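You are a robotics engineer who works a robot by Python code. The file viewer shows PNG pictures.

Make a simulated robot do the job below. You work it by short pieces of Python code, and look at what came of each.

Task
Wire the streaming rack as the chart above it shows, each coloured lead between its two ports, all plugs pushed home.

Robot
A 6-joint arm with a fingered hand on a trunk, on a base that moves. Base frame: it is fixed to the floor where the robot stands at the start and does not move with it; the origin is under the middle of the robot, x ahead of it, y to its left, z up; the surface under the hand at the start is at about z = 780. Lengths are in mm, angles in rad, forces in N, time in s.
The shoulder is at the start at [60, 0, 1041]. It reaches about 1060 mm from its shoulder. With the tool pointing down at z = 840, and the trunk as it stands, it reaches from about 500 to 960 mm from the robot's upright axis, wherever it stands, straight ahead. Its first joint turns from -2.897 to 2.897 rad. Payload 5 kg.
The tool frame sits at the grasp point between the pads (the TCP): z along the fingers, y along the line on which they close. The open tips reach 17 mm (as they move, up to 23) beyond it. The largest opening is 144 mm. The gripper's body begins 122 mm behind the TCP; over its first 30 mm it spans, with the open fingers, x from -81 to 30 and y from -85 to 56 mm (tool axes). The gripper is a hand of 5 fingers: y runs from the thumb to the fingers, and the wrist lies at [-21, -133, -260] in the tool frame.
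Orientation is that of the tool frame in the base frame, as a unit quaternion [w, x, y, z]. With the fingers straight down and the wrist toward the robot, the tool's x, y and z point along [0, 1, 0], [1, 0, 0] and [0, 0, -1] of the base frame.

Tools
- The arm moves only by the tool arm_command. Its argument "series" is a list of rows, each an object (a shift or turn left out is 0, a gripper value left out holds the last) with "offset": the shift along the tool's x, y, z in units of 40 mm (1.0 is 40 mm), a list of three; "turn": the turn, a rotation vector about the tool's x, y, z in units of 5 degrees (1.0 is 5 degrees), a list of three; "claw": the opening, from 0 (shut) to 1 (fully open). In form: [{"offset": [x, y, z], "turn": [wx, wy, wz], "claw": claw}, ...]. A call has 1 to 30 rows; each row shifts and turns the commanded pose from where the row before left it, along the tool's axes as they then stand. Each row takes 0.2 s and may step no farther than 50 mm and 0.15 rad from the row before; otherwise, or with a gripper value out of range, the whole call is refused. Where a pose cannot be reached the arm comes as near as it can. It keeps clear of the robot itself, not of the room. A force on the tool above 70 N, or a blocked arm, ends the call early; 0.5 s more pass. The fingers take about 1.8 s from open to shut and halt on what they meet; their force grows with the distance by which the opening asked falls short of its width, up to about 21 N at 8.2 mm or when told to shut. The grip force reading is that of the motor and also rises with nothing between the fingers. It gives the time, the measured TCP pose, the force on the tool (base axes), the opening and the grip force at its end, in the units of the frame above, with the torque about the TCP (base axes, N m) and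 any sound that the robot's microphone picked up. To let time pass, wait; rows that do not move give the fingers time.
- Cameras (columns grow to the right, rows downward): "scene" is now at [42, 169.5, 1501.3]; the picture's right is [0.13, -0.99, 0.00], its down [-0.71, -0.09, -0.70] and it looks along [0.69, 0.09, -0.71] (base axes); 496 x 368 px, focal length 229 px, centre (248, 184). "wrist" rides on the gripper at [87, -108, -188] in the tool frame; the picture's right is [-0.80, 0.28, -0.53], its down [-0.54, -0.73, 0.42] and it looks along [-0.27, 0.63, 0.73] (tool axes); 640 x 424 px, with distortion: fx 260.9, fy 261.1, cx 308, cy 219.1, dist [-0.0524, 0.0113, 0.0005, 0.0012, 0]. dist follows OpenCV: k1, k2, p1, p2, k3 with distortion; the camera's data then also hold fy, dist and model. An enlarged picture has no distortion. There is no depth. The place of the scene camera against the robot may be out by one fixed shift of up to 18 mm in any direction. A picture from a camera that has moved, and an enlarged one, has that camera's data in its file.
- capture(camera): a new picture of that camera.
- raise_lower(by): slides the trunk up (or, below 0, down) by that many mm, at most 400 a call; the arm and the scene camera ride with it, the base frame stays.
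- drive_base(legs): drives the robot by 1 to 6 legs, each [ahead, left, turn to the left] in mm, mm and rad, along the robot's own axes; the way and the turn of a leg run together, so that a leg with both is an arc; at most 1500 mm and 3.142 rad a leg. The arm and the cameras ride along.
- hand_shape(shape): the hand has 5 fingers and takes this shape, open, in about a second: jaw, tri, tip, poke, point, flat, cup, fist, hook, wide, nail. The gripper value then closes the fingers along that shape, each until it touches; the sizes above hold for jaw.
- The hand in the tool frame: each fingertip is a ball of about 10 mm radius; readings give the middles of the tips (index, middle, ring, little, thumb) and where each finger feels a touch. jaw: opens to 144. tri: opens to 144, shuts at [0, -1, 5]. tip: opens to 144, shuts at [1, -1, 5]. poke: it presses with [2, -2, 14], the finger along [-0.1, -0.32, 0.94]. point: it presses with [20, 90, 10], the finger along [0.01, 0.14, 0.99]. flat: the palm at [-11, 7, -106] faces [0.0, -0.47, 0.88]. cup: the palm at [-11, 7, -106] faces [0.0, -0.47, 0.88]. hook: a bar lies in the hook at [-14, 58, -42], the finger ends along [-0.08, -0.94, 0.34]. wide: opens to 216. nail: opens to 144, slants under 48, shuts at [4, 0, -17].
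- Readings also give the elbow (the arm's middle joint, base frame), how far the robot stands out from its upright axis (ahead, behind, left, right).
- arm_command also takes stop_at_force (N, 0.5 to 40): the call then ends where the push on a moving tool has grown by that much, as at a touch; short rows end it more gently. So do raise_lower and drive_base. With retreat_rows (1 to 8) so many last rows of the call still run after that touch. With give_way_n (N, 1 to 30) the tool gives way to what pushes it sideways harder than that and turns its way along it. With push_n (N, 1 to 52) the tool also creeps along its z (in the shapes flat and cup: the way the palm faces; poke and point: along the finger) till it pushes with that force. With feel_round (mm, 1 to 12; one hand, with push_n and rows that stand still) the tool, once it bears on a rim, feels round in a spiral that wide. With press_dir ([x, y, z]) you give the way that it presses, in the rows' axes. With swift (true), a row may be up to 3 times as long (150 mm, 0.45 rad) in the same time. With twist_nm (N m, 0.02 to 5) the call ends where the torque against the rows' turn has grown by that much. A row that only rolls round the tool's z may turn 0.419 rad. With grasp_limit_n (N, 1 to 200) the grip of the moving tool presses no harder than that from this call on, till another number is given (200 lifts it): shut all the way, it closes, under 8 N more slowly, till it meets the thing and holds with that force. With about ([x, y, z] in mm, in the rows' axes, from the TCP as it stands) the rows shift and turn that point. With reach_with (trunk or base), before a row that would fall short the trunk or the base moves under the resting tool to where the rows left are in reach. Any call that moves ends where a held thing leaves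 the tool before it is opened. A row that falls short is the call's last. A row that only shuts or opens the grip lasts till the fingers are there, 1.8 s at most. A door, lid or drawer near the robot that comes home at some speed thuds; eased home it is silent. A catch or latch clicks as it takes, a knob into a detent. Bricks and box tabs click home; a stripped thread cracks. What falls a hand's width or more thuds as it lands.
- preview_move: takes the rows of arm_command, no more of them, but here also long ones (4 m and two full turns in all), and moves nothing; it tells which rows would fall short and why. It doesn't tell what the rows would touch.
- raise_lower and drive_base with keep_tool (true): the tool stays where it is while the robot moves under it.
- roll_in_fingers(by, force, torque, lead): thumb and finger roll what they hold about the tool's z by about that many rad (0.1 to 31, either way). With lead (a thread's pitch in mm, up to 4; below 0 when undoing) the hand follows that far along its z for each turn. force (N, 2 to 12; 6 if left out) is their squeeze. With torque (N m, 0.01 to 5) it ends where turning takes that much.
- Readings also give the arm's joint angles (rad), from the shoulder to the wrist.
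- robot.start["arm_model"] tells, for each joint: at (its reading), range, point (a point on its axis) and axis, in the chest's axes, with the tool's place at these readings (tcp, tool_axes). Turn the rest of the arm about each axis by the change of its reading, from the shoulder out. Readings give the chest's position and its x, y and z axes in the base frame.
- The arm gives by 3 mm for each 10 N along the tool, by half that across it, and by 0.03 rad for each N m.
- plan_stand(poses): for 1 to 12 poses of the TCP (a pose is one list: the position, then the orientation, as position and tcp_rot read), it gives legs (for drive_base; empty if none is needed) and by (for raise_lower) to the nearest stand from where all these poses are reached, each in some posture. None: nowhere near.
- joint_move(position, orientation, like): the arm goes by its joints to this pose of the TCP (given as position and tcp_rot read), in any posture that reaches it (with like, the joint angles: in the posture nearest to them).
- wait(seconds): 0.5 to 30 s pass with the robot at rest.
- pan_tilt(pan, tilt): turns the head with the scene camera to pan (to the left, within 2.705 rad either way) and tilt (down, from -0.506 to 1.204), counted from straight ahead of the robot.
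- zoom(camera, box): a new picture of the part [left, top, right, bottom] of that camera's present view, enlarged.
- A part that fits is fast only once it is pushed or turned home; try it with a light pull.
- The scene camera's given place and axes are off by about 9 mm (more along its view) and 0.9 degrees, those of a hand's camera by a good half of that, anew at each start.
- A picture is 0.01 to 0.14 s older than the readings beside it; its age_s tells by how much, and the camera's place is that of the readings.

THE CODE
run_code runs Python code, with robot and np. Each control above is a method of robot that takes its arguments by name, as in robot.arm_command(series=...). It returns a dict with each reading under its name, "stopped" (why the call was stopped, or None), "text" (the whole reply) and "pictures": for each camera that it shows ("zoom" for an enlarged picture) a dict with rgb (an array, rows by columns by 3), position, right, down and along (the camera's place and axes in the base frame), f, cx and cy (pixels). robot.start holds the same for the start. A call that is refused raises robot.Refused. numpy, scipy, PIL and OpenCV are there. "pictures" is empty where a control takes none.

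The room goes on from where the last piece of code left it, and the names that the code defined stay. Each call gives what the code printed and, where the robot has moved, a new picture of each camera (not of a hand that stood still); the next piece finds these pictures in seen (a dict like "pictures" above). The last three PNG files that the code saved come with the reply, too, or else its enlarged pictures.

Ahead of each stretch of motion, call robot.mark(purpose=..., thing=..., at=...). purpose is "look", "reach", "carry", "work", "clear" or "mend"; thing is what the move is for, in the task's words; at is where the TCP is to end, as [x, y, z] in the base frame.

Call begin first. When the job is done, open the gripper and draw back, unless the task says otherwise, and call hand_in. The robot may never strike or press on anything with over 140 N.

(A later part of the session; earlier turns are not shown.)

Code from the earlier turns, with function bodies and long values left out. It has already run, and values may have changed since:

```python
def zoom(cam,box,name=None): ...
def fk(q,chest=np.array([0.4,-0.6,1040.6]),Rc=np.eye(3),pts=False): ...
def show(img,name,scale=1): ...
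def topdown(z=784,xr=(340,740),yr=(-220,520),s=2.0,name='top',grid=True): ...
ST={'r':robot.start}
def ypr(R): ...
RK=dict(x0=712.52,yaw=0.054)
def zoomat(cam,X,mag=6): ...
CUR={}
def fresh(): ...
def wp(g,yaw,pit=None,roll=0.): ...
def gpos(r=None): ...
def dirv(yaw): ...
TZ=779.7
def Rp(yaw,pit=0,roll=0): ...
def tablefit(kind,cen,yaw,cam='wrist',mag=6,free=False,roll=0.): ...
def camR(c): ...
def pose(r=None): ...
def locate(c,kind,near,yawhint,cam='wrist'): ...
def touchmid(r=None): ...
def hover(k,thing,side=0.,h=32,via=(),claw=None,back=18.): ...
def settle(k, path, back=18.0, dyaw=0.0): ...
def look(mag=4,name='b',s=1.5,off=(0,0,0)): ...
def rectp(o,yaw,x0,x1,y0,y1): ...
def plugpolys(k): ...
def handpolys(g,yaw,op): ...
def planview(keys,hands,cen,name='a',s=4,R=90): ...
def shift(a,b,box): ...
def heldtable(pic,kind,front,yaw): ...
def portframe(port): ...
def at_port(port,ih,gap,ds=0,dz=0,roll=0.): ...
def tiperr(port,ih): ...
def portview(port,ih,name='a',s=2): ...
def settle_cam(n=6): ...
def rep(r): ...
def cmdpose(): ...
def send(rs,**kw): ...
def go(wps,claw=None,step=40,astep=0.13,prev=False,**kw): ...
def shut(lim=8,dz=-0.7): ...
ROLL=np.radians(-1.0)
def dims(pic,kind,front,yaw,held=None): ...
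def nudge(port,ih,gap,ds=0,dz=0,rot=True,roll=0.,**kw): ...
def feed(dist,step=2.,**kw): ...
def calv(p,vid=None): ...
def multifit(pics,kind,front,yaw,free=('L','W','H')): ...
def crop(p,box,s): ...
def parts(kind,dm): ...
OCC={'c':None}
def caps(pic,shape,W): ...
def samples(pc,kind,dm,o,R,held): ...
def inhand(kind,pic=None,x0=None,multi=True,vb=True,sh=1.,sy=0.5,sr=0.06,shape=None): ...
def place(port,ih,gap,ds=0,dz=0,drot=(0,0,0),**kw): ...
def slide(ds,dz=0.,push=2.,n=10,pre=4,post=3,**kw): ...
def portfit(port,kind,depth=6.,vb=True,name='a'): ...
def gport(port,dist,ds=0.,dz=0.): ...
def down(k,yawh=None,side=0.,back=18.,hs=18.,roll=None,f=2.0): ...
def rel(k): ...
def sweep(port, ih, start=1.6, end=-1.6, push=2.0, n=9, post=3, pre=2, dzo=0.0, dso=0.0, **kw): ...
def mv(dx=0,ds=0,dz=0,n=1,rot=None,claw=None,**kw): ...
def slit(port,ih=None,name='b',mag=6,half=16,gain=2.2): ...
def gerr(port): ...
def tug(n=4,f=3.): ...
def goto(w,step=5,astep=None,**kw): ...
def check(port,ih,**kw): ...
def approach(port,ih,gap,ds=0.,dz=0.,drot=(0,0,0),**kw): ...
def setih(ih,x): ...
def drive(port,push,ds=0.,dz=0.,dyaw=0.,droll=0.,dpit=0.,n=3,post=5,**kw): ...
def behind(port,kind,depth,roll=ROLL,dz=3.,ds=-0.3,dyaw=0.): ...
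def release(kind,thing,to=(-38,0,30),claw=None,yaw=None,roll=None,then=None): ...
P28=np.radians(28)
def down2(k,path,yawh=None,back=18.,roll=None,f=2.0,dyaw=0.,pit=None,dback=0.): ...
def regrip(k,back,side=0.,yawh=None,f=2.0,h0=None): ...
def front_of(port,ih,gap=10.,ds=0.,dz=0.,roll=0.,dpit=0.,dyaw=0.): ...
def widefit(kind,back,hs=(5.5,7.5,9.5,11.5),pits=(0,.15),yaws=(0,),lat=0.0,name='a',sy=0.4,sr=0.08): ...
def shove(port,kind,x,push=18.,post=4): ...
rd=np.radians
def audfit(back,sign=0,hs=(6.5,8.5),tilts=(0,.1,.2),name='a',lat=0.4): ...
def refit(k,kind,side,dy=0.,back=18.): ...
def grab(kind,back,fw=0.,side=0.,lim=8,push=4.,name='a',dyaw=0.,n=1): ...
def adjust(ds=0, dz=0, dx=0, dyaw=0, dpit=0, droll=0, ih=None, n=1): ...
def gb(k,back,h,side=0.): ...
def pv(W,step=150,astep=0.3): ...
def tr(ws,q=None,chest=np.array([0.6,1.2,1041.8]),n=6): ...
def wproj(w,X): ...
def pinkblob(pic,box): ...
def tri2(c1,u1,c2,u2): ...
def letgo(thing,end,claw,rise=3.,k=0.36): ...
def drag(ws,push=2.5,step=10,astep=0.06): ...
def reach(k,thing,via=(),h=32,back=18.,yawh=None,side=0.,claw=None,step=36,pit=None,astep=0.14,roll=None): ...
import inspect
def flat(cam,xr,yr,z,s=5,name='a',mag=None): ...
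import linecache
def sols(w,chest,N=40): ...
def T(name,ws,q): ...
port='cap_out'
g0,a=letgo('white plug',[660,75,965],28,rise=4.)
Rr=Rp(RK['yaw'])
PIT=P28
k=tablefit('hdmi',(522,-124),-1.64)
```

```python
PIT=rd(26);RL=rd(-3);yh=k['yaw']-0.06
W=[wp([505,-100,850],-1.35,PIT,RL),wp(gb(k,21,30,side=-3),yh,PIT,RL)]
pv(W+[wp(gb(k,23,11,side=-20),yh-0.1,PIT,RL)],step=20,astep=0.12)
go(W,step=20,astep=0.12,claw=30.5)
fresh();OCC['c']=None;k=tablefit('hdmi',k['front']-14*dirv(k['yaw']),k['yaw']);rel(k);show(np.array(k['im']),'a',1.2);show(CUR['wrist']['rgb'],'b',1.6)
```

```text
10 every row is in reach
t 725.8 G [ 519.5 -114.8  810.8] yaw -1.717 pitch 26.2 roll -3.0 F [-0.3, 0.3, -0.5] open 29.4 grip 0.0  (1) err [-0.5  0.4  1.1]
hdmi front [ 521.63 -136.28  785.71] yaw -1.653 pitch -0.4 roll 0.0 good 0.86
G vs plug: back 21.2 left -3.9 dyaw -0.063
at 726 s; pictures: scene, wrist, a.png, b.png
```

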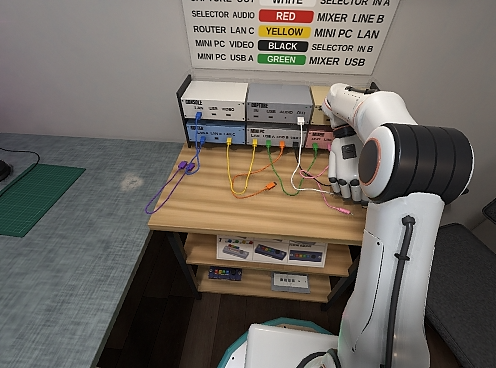

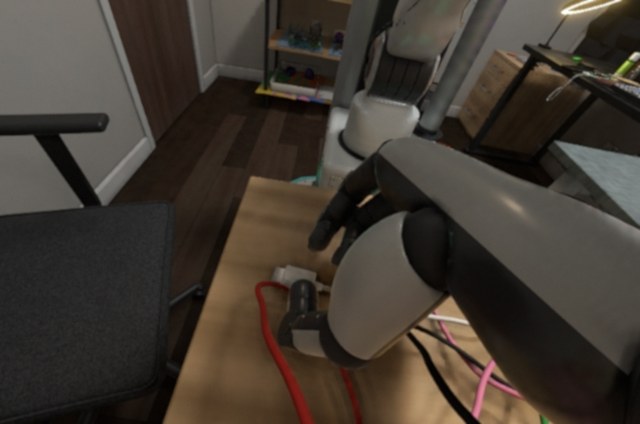

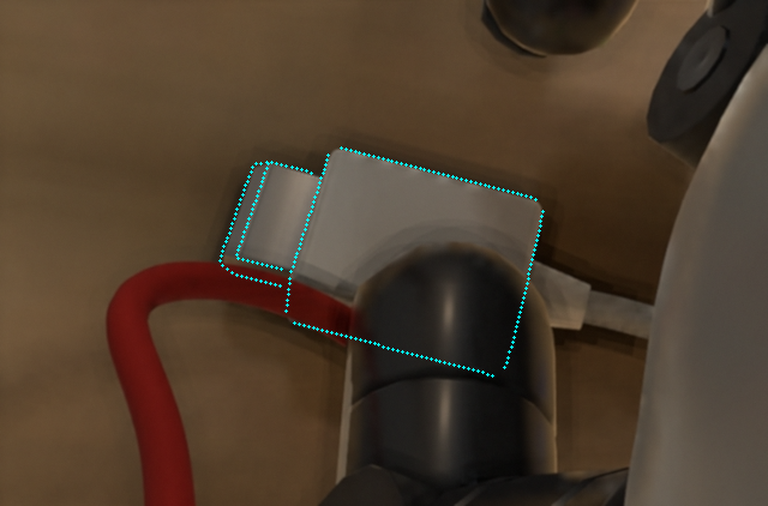

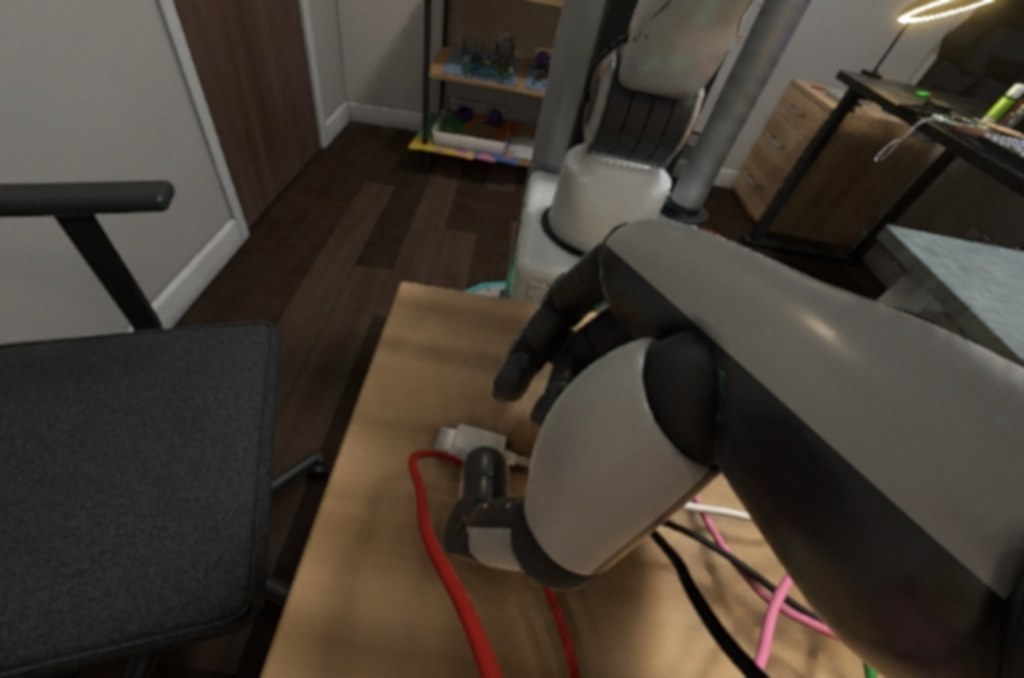

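```python
r=down2(k,[(-1,22),(-4,18.7),(-12,17.8),(-20,17.2),(-24,15.5)],yawh=k['yaw']-0.06,back=20.,dyaw=-0.03,pit=PIT,roll=RL,dback=1.5,f=2.2)
k=refit(k,'hdmi',5.,dy=0.1,back=23.);show(CUR['wrist']['rgb'],'b',1.6)
```

```text
t 727.8 G [ 511.  -115.1  799.2] yaw -1.730 pitch 26.1 roll -3.0 F [0.2, -0.1, -0.2] open 30.0 grip 0.0 STOP (1) err 
   > the wrist leant on something, up to 34 N
   > stopped in row 8: the force on the tool changed by as much as was asked
height 19.5
hdmi front [ 512.39 -134.01  785.83] yaw -1.754 pitch -1.0 roll 0.0 good 0.84
G vs plug: back 18.4 left -4.8 dyaw 0.024
at 728 s; pictures: scene, wrist, a.png, b.png
```

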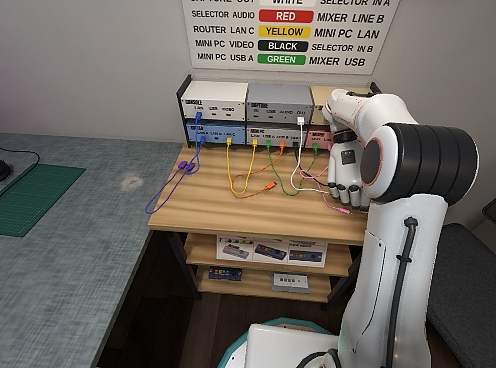

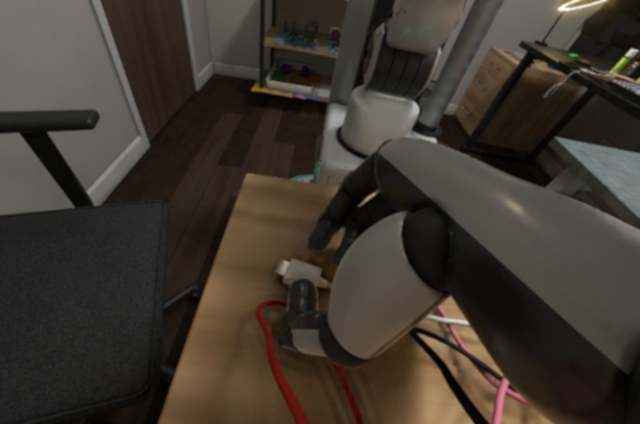

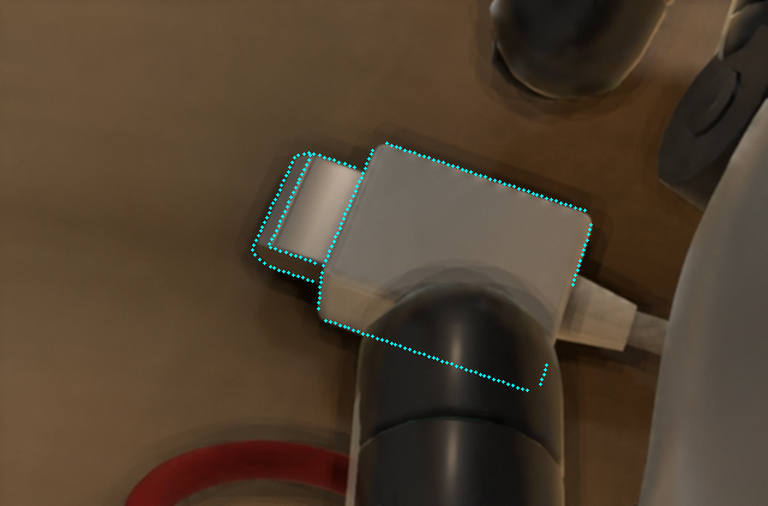

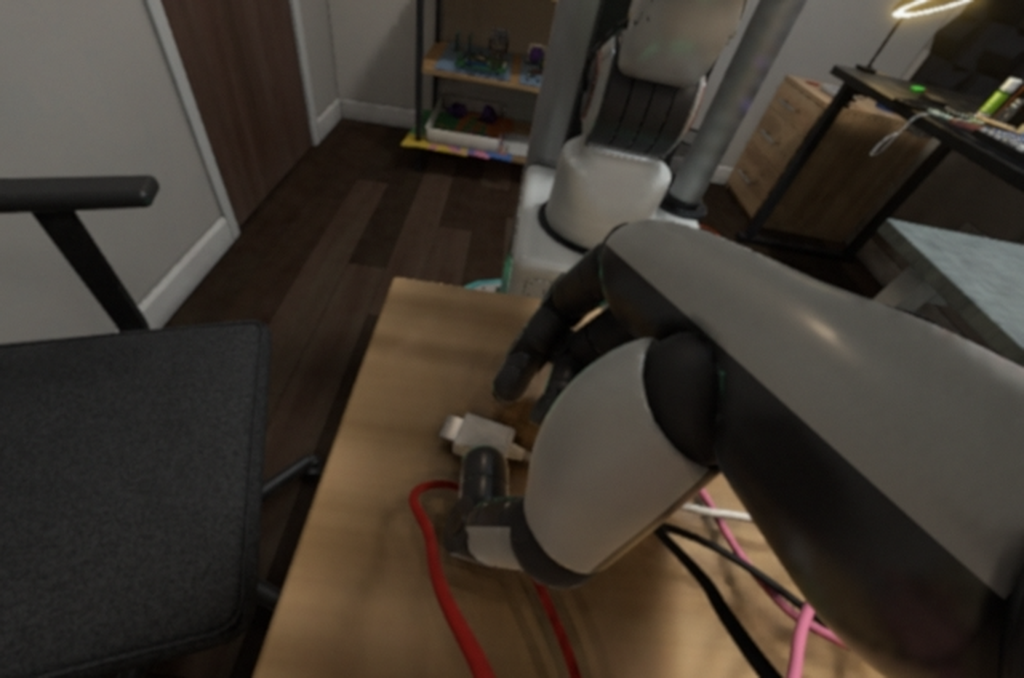

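```python
print(ST['r']['text'])
p=zoom('scene',[270,60,420,180]);show(p['rgb'],'a',2)
```

```text
time: 727.8
position: [509.6, -118.0, 783.0]
tcp_rot: [-0.187, -0.635, 0.739, -0.126]
contact_force: [0.2, -0.1, -0.2]
torque: [0.02, 0.0, 0.05]
opening: 30.0
grasp_force: 0.0
shape: nail
fingertips: [[3.0, 24.5, -15.7], [-11.8, -4.9, -67.0], [-34.2, -9.8, -79.4], [-51.7, -11.7, -88.4], [3.4, -25.5, -18.0]]
joint angles: [0.016, 0.553, 0.0, 1.414, -1.283, 2.529, 2.428]
elbow: [276.6, -4.7, 1124.1]
joints allow a turn about the tool's z of: [0.524, -5.411]
the wrist leant on something, up to 34 N
trunk travel left (down, up): [-252.0, 338.0]
robot x, y, heading: [0.3, 3.3, -0.001]
stands out: [737.0, 319.0, 319.0, 319.0]
chest position: [2.4, 0.1, 843.1]
chest axes: [[1.0, -0.0001, -0.0012], [0.0001, 1.0, -0.0003], [0.0012, 0.0003, 1.0]]
head pan, tilt: [0.129, 0.796]
stopped in row 8: the force on the tool changed by as much as was asked; the commanded pose now lies on the row's line, as far along as the tool got
at 728 s; pictures: a.png
```

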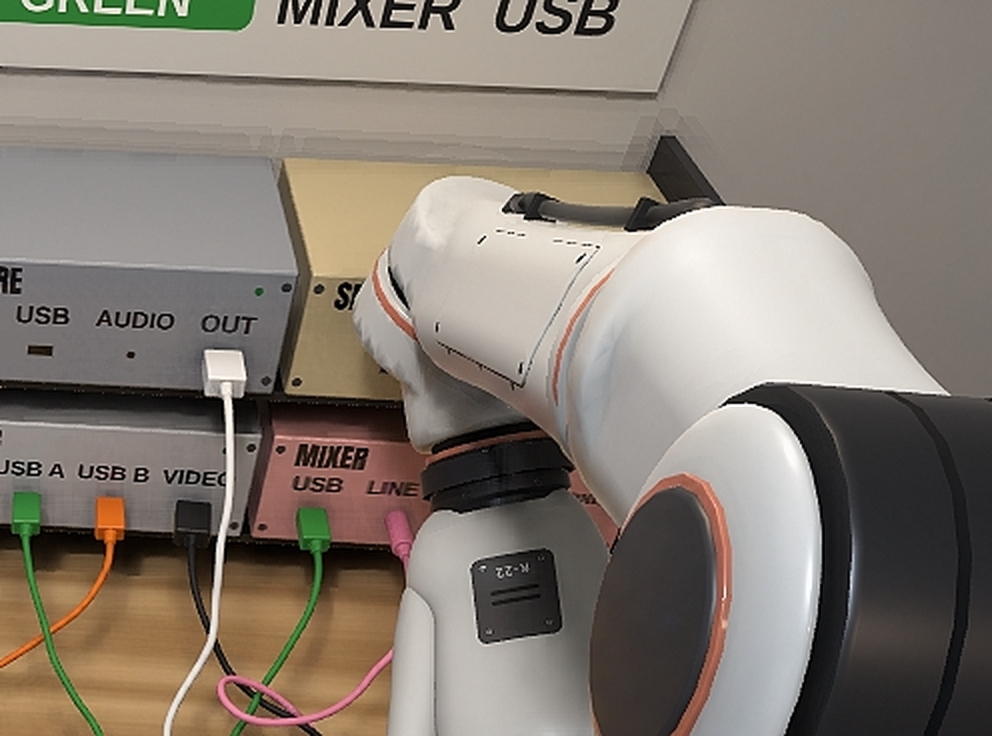

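```python
qc=np.array(ST['r']['joint angles']);ch=np.array(ST['r']['chest position'])
p_,R_,L=fk(qc,ch,pts=True);print(np.round(L,0),p_,pose()[0])
def wristpts(w,q=None,chest=None):
    q,e=tr([w],q=qc if q is None else q,chest=ch if chest is None else chest,n=4);_,_,L=fk(q,ch if chest is None else chest,pts=True);return np.round(L[5]),np.round(L[6]),round(e,1)
for g,y_,pit,rl in (([511,-115,799],-1.73,26,-3),([497,-112,791],-1.85,26,-3),([490,-112,791],-1.85,26,-3),([485,-110,791],-1.9,20,-3),([485,-110,791],-1.9,26,-6),([475,-108,791],-1.9,26,-3),([472,-52,791],-1.85,20,-1)):
    print(g,y_,pit,rl,wristpts(wp(g,y_,rd(pit),rd(rl))))
```

```text
[[  62.   -0.  672.]
 [  62.   -0.  843.]
 [ 118.   -1.  934.]
 [ 281.   -4. 1124.]
 [ 417.   -6. 1109.]
 [ 675.  -10. 1002.]
 [ 627.  -27.  954.]] [ 510.7  -118.24  784.32] [ 509.24 -119.63  783.13]
[511, -115, 799] -1.73 26 -3 (array([ 673.,  -11., 1000.]), array([625., -28., 952.]), np.float64(0.0))
[497, -112, 791] -1.85 26 -3 (array([671., -28., 992.]), array([621., -39., 944.]), np.float64(0.0))
[490, -112, 791] -1.85 26 -3 (array([664., -28., 992.]), array([614., -39., 944.]), np.float64(0.0))
[485, -110, 791] -1.9 20 -3 (array([ 656.,  -56., 1004.]), array([607., -60., 954.]), np.float64(0.0))
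[485, -110, 791] -1.9 26 -6 (array([672., -38., 984.]), array([620., -46., 939.]), np.float64(0.0))
[475, -108, 791] -1.9 26 -3 (array([653., -33., 992.]), array([602., -42., 944.]), np.float64(0.0))
[472, -52, 791] -1.85 20 -1 (array([ 633.,   12., 1009.]), array([586.,   6., 957.]), np.float64(0.0))
at 728 s; pictures: none, as the robot has not moved
```

```python
for g,y_,pit,rl in (([495,-110,798],-1.8,24,-1),([484,-107,797],-1.88,24,-1),([484,-107,791],-1.88,24,-1),([484,-107,791],-2.02,24,-1),([478,-107,791],-2.05,24,-1),([484,-107,791],-2.02,24,1)):
    print(g,y_,pit,rl,wristpts(wp(g,y_,rd(pit),rd(rl))))
```

```text
[495, -110, 798] -1.8 24 -1 (array([ 656.,  -23., 1008.]), array([609., -36., 958.]), np.float64(0.0))
[484, -107, 797] -1.88 24 -1 (array([ 651.,  -33., 1007.]), array([603., -42., 957.]), np.float64(0.0))
[484, -107, 791] -1.88 24 -1 (array([ 651.,  -33., 1001.]), array([603., -42., 951.]), np.float64(0.0))
[484, -107, 791] -2.02 24 -1 (array([ 660.,  -57., 1001.]), array([611., -59., 951.]), np.float64(0.0))
[478, -107, 791] -2.05 24 -1 (array([ 655.,  -63., 1001.]), array([607., -63., 951.]), np.float64(0.0))
[484, -107, 791] -2.02 24 1 (array([ 653.,  -54., 1006.]), array([606., -57., 954.]), np.float64(0.0))
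at 728 s; pictures: none, as the robot has not moved
```

```python
PIT=rd(24);RL=rd(-1);ST['cmd']=None
robot.mark(purpose='mend',thing='white lead, second end',at=[480.,-108.,775.])
go([wp([500,-111,799],-1.78,rd(25),rd(-1.5)),wp([490,-107.5,797.5],-1.86,PIT,RL),wp([480,-104,796.5],-1.94,PIT,RL)],step=5,astep=0.05,stop_at_force=3.0,claw=30.5)
print(ST['r']['stands out'])
k=refit(k,'hdmi',5.,dy=0.05,back=22.);show(CUR['wrist']['rgb'],'b',1.6)
```

```text
t 729.9 G [ 479.1 -101.7  796.4] yaw -1.945 pitch 23.9 roll -1.1 F [2.5, 0.3, 0.7] open 30.9 grip 0.1  (1) err [-1.   2.4 -0.1]
[714.0, 319.0, 319.0, 319.0]
hdmi front [ 480.3  -122.08  785.6 ] yaw -1.900 pitch -0.5 roll 0.1 good 0.87
G vs plug: back 18.9 left -7.8 dyaw -0.044
at 730 s; pictures: scene, wrist, a.png, b.png
```

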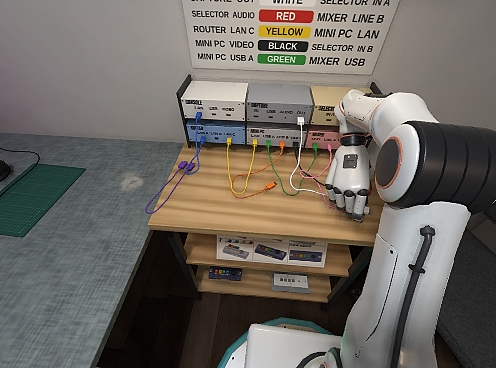

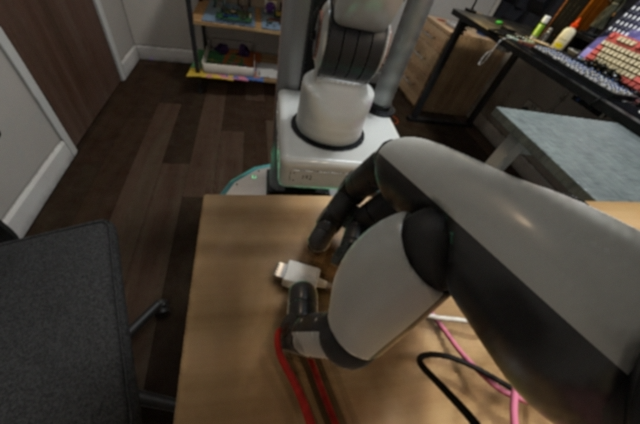

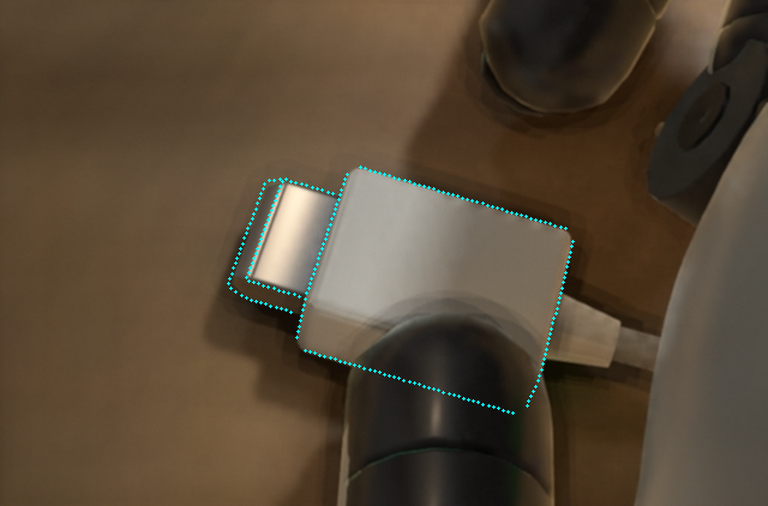

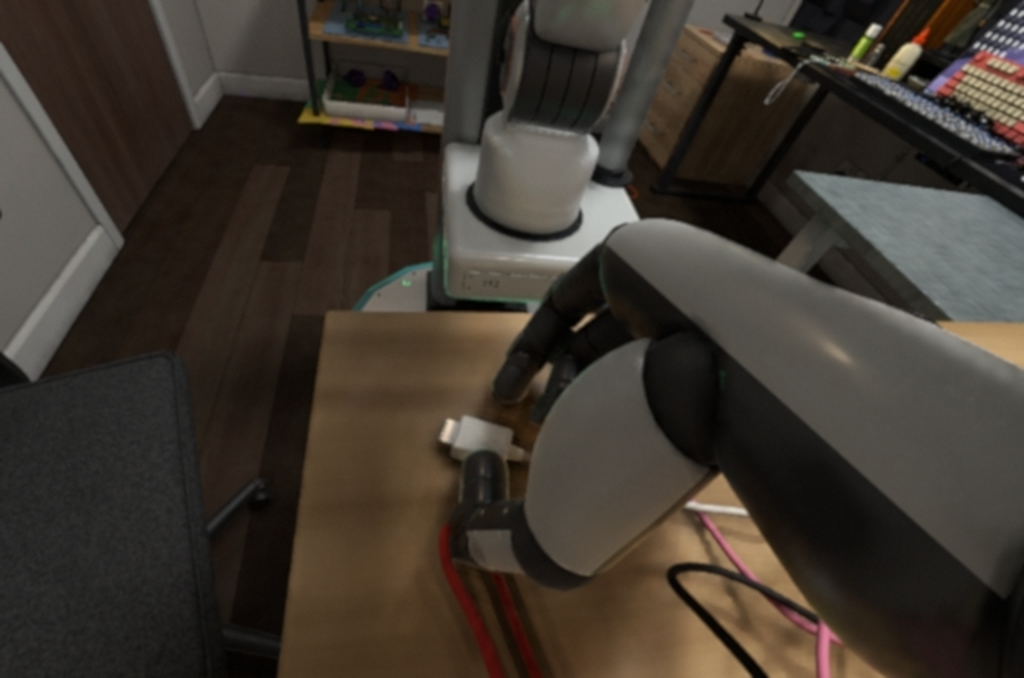

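```python
ST['cmd']=None;yh=-2.03
go([wp(gb(k,20,16.5,side=-3.0),-1.97,PIT,RL),wp(gb(k,25,15,side=-1.5),yh,PIT,RL),wp(gb(k,25,8,side=-1.5),yh,PIT,RL)],step=4,astep=0.05,stop_at_force=3.5,claw=30.5)
print(ST['r']['stands out'],gpos()[2]-TZ)
k=refit(k,'hdmi',2.,dy=0.12,back=24.);show(CUR['wrist']['rgb'],'b',1.6)
```

```text
t 731.9 G [488.1 -99.1 791.5] yaw -2.026 pitch 24.2 roll -0.8 F [1.5, -0.1, 2.0] open 29.9 grip 0.0 STOP (1) err 
   > touch: [-, -, -, -, [-2.2, -21.2, -7.2]]
   > stopped in row 6: the force on the tool changed by as much as was asked
[727.0, 319.0, 319.0, 319.0] 11.815397311799074
hdmi front [ 481.18 -122.88  785.66] yaw -1.933 pitch -0.8 roll 0.1 good 0.94
G vs plug: back 24.7 left -1.9 dyaw -0.093
at 732 s; pictures: scene, wrist, a.png, b.png
```

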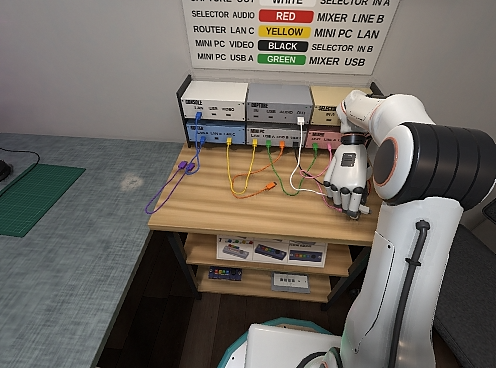

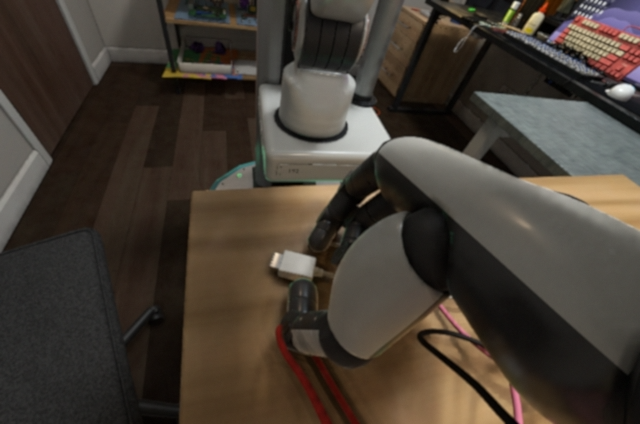

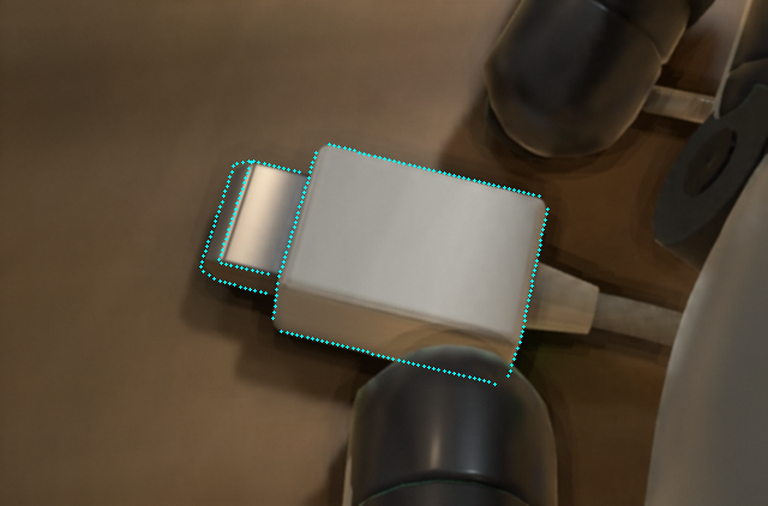

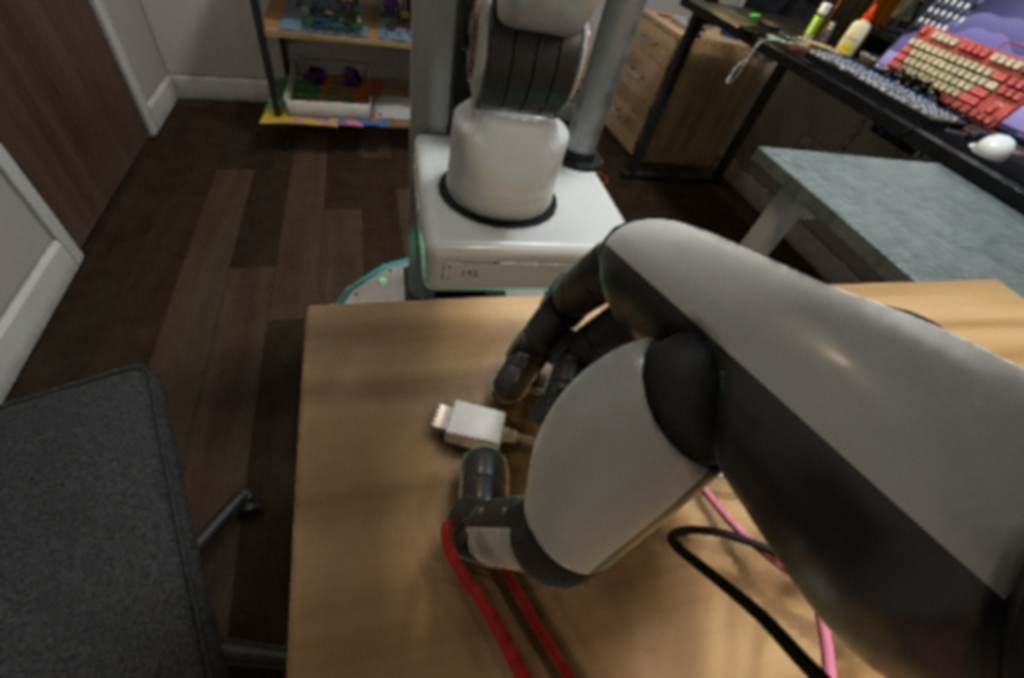

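```python
ST['cmd']=None
ih=grab('hdmi',23.5,fw=1.2,side=0.3,dyaw=-0.025,lim=12,push=3,n=1)
print(ST['r']['stands out'])
```

```text
t 734.2 G [ 489.3 -100.5  791.8] yaw -2.050 pitch 24.3 roll -0.7 F [3.1, 1.2, 0.4] open 13.2 grip 12.1  (1) err 
   > mean force: [2.54, 0.47, 2.56]
   > touch: [[4.3, 6.7, -16.1], -, -, -, [3.5, -13.2, -17.2]]
height 12.1 [4.5, 13.8, -15.8] [2.0, -23.0, -17.9]
inhand [-23.66  -1.59   6.23] deg [ 7.43 -2.17  2.65] good 0.99
[728.0, 319.0, 319.0, 319.0]
at 734 s; pictures: scene, wrist, a.png
```

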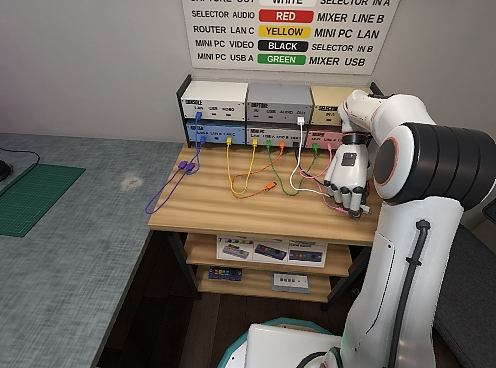

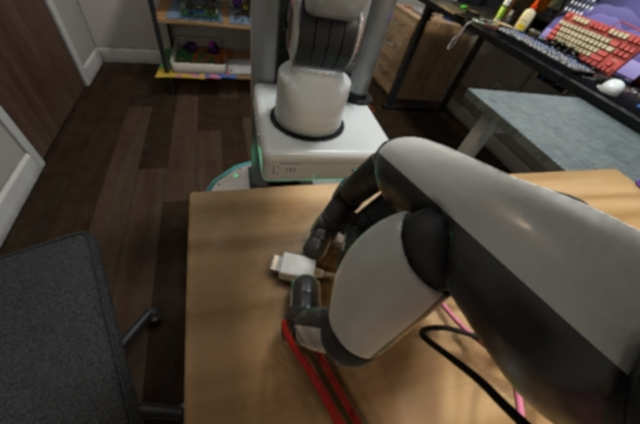

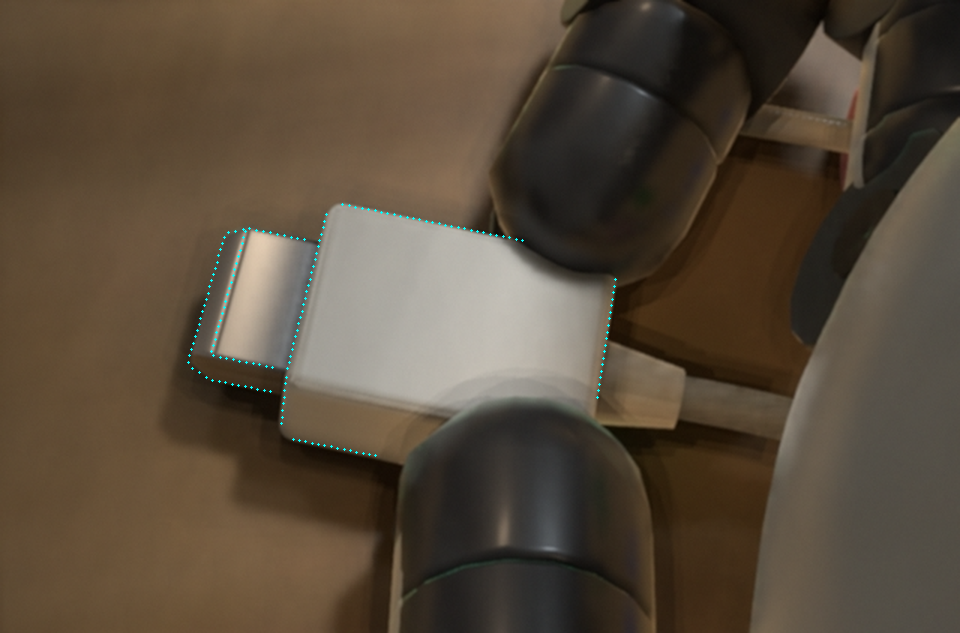

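```python
p=zoom('wrist',[240,280,400,400]);show(p['rgb'],'a',1.6)
p=zoom('scene',[310,140,400,230]);show(p['rgb'],'b',2.2)
```

```text
at 734 s; pictures: a.png, b.png
```

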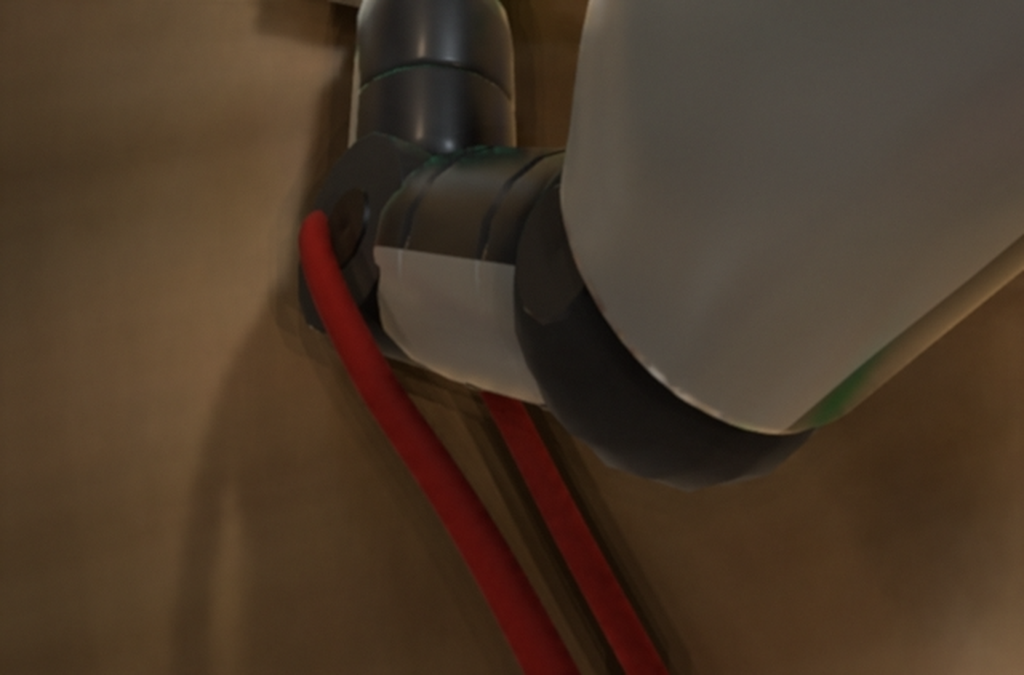

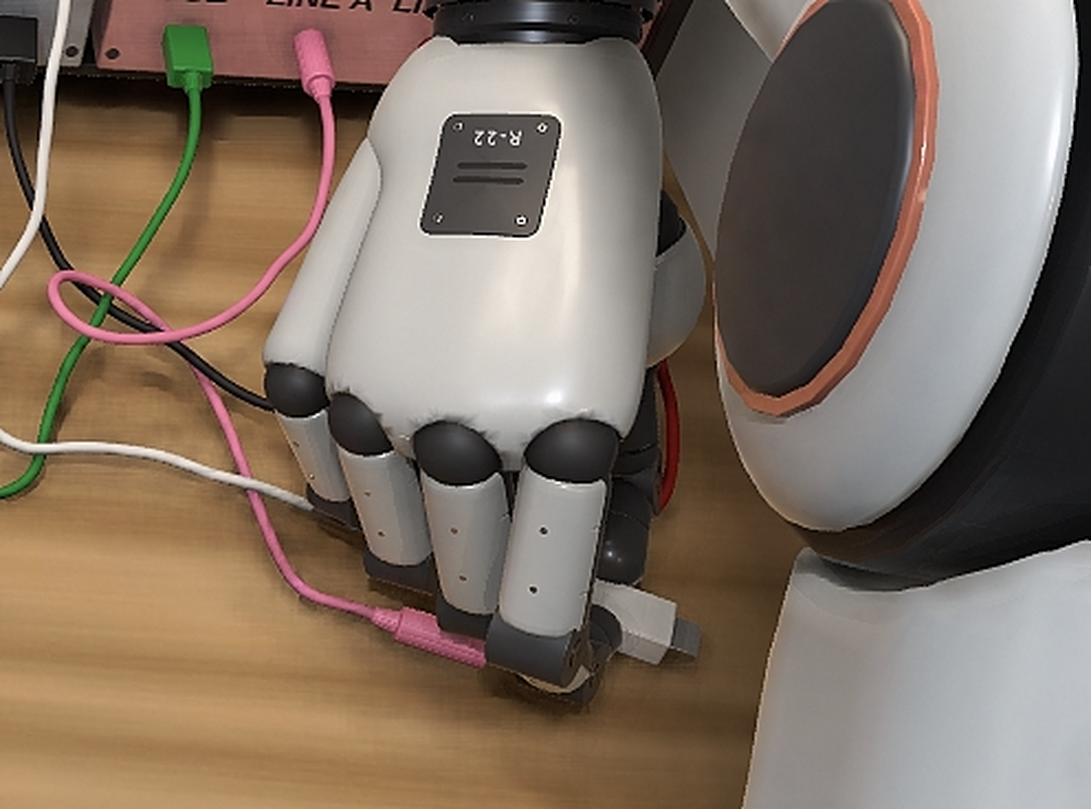

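```python
port='sel_a';ST['cmd']=None;g0=gpos();a=ypr(pose()[1])
w=front_of(port,ih,gap=14,dyaw=-ih['x'][3])
robot.mark(purpose='carry',thing='white lead to selector IN A',at=[float(x) for x in w[0]])
go([wp(g0+[0,0,12],a[0],PIT,RL),wp(g0+[-2,3,40],-1.95,PIT,RL)],step=12,astep=0.1)
print(ST['r']['stands out'])
fresh();show(CUR['wrist']['rgb'],'b',1.6)
```

```text
t 735.7 G [484.1 -98.8 832.1] yaw -1.959 pitch 23.6 roll -1.4 F [0.4, -0.4, 0.4] open 11.6 grip 5.5  (1) err [-3.3 -1.1  0.3]
   > touch: [[4.2, 7.1, -16.1], -, -, -, [3.3, -12.8, -15.9]]
[719.0, 319.0, 319.0, 319.0]
at 736 s; pictures: scene, wrist, b.png
```

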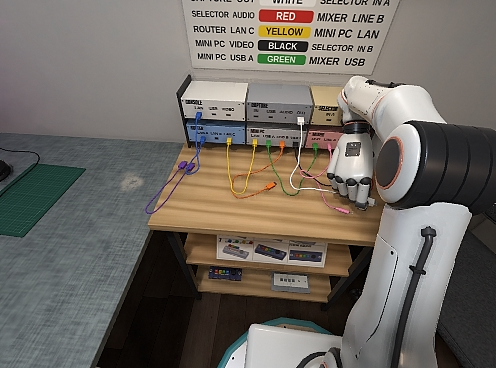

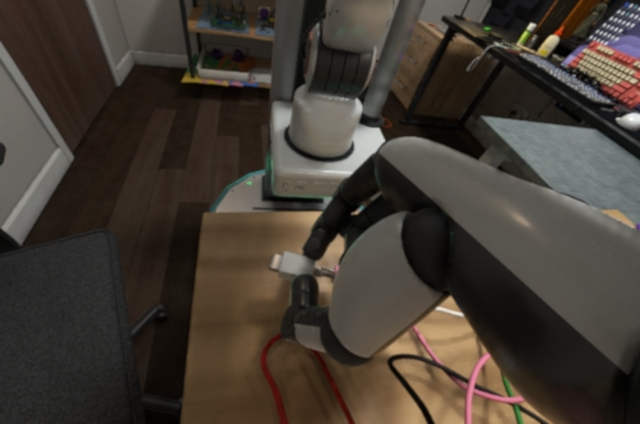

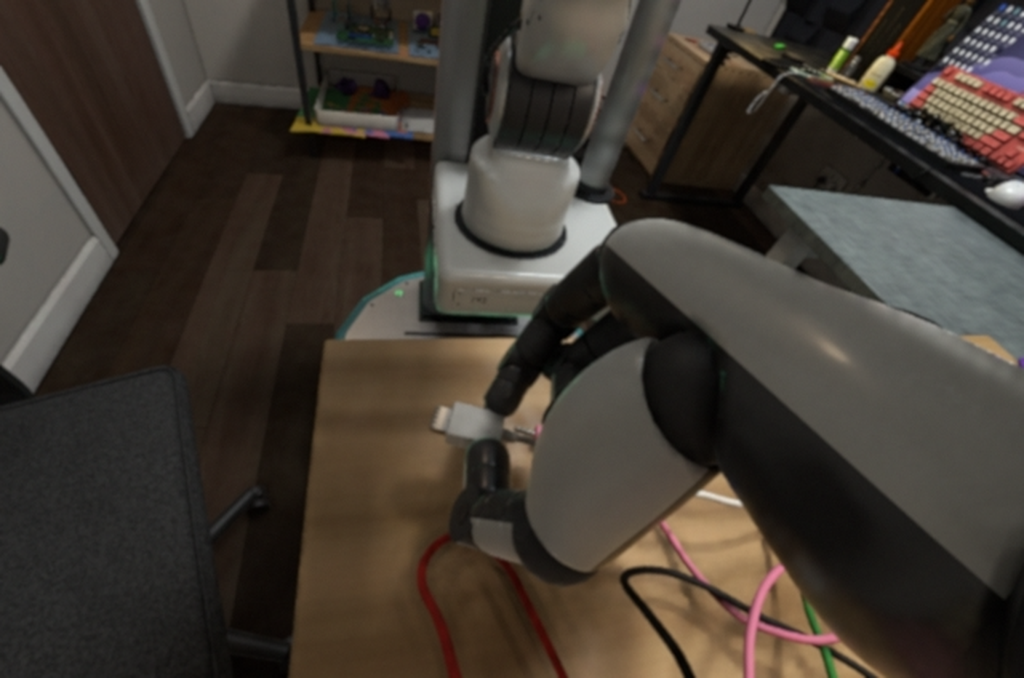

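```python
W=[wp([488,-72,885],-1.45,PIT,RL),wp([540,-28,935],-0.65,PIT,RL),wp([635,-6,944],-0.09,PIT,RL)]
go(W,step=26,astep=0.125)
ih=check(port,ih);show(CUR['wrist']['rgb'],'b',1.6)
ps=zoomat('wrist',portframe('sel_b')[0]+[-15,-20,0],4);show(ps['rgb'],'c',1.5)
```

```text
t 739.4 G [632.6  -7.8 943. ] yaw -0.101 pitch 23.7 roll -0.9 F [0.4, -0.6, 1.3] open 11.5 grip 6.6  (1) err [-2.5 -1.8 -1. ]
   > touch: [[2.6, 6.8, -15.2], -, -, -, [2.9, -13.0, -17.8]]
inhand [-24.03  -0.48   7.15] deg [ 5.44 -2.19  3.5 ] good 0.88
tip vs port (in, left, up) [-57.11  -2.67   4.87] angles [-3.15 -2.54  2.63]
at 739 s; pictures: scene, wrist, a.png, b.png, c.png
```

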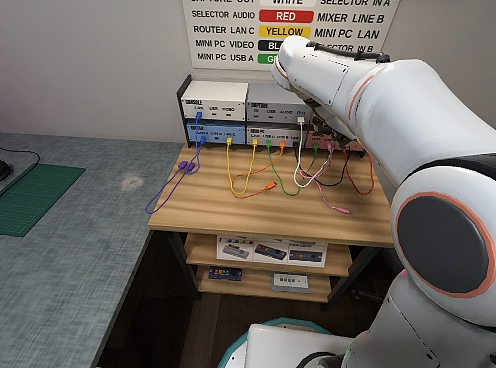

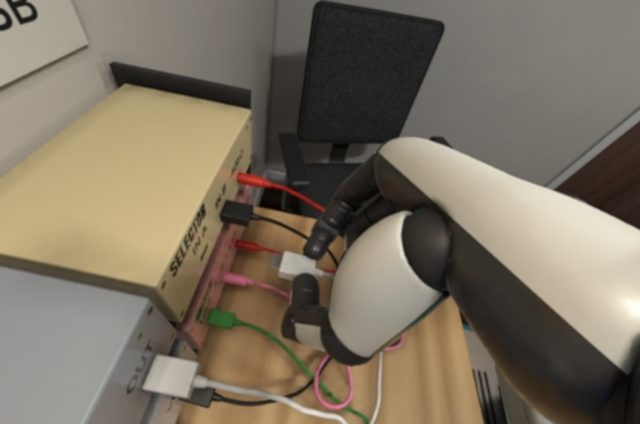

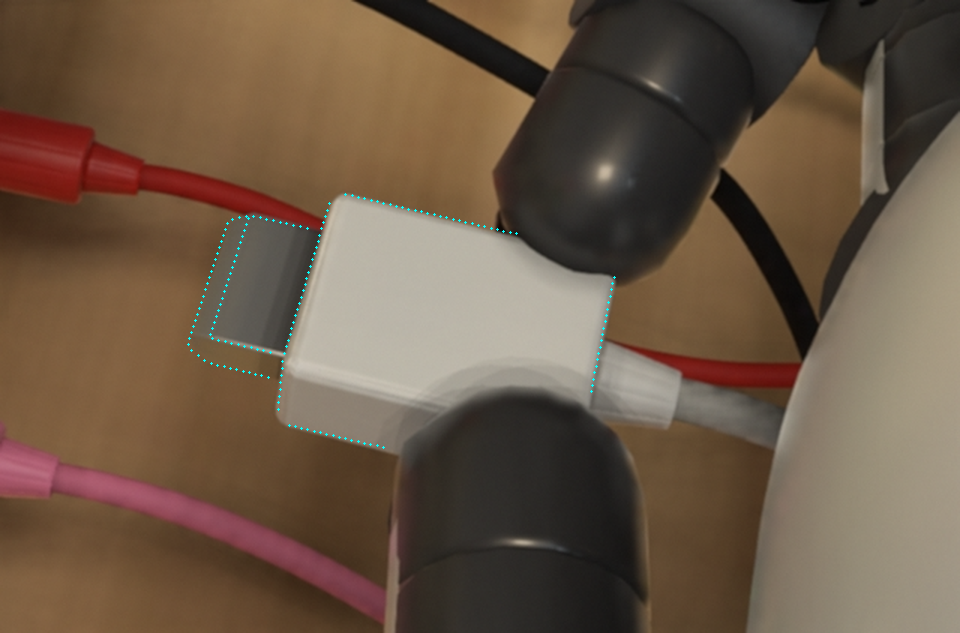

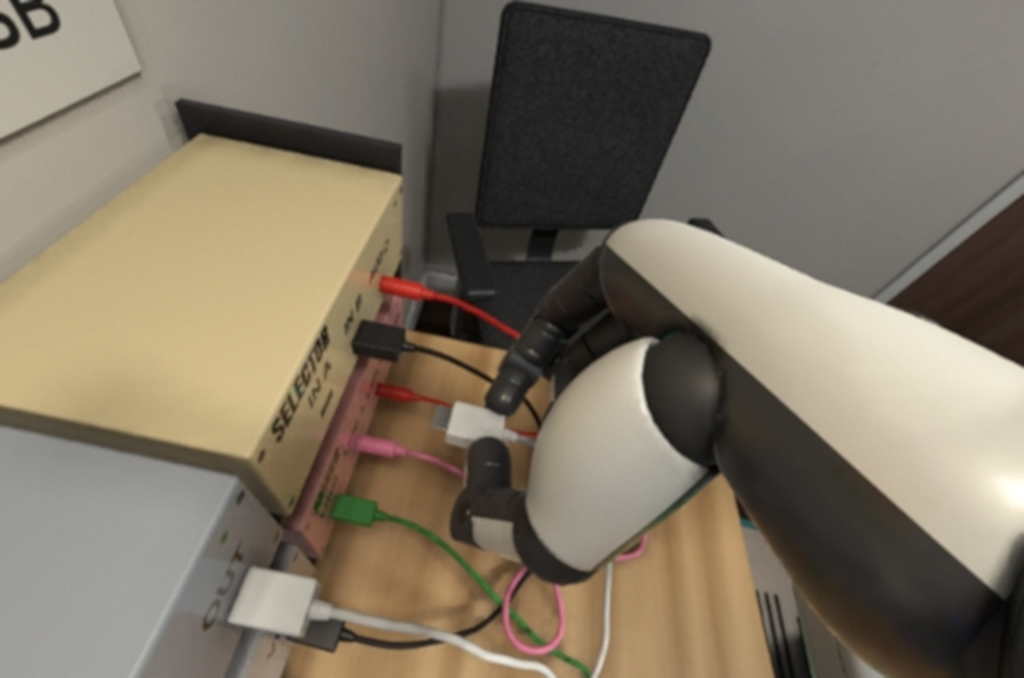

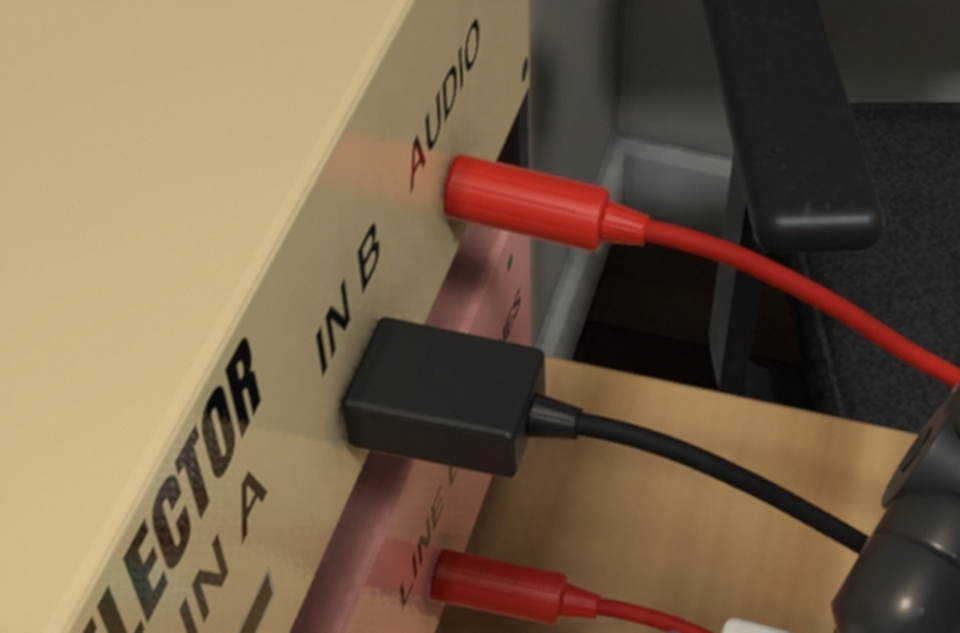

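```python
w=front_of(port,ih,gap=12,dyaw=-rd(5.8),dpit=rd(1.2),roll=-rd(2.0))
go([w],step=15,astep=0.06)
ih=check(port,ih);slit(port,gain=1.6,half=20)
```

```text
t 740.7 G [675.   -7.3 933.9] yaw -0.062 pitch 25.0 roll -2.6 F [-0.1, 0.6, -0.1] open 11.3 grip 5.1  (1) err [-2.6 -2.4 -2.1]
   > touch: [[4.0, 7.0, -15.3], -, -, -, [2.3, -12.8, -16.3]]
inhand [-24.06  -0.33   7.73] deg [ 6.29 -0.76  4.77] good 0.89
tip vs port (in, left, up) [-14.48  -2.63  -3.37] angles [-0.06 -0.09  2.12]
px/mm 22.504031406508343
at 741 s; pictures: scene, wrist, a.png, b.png
```

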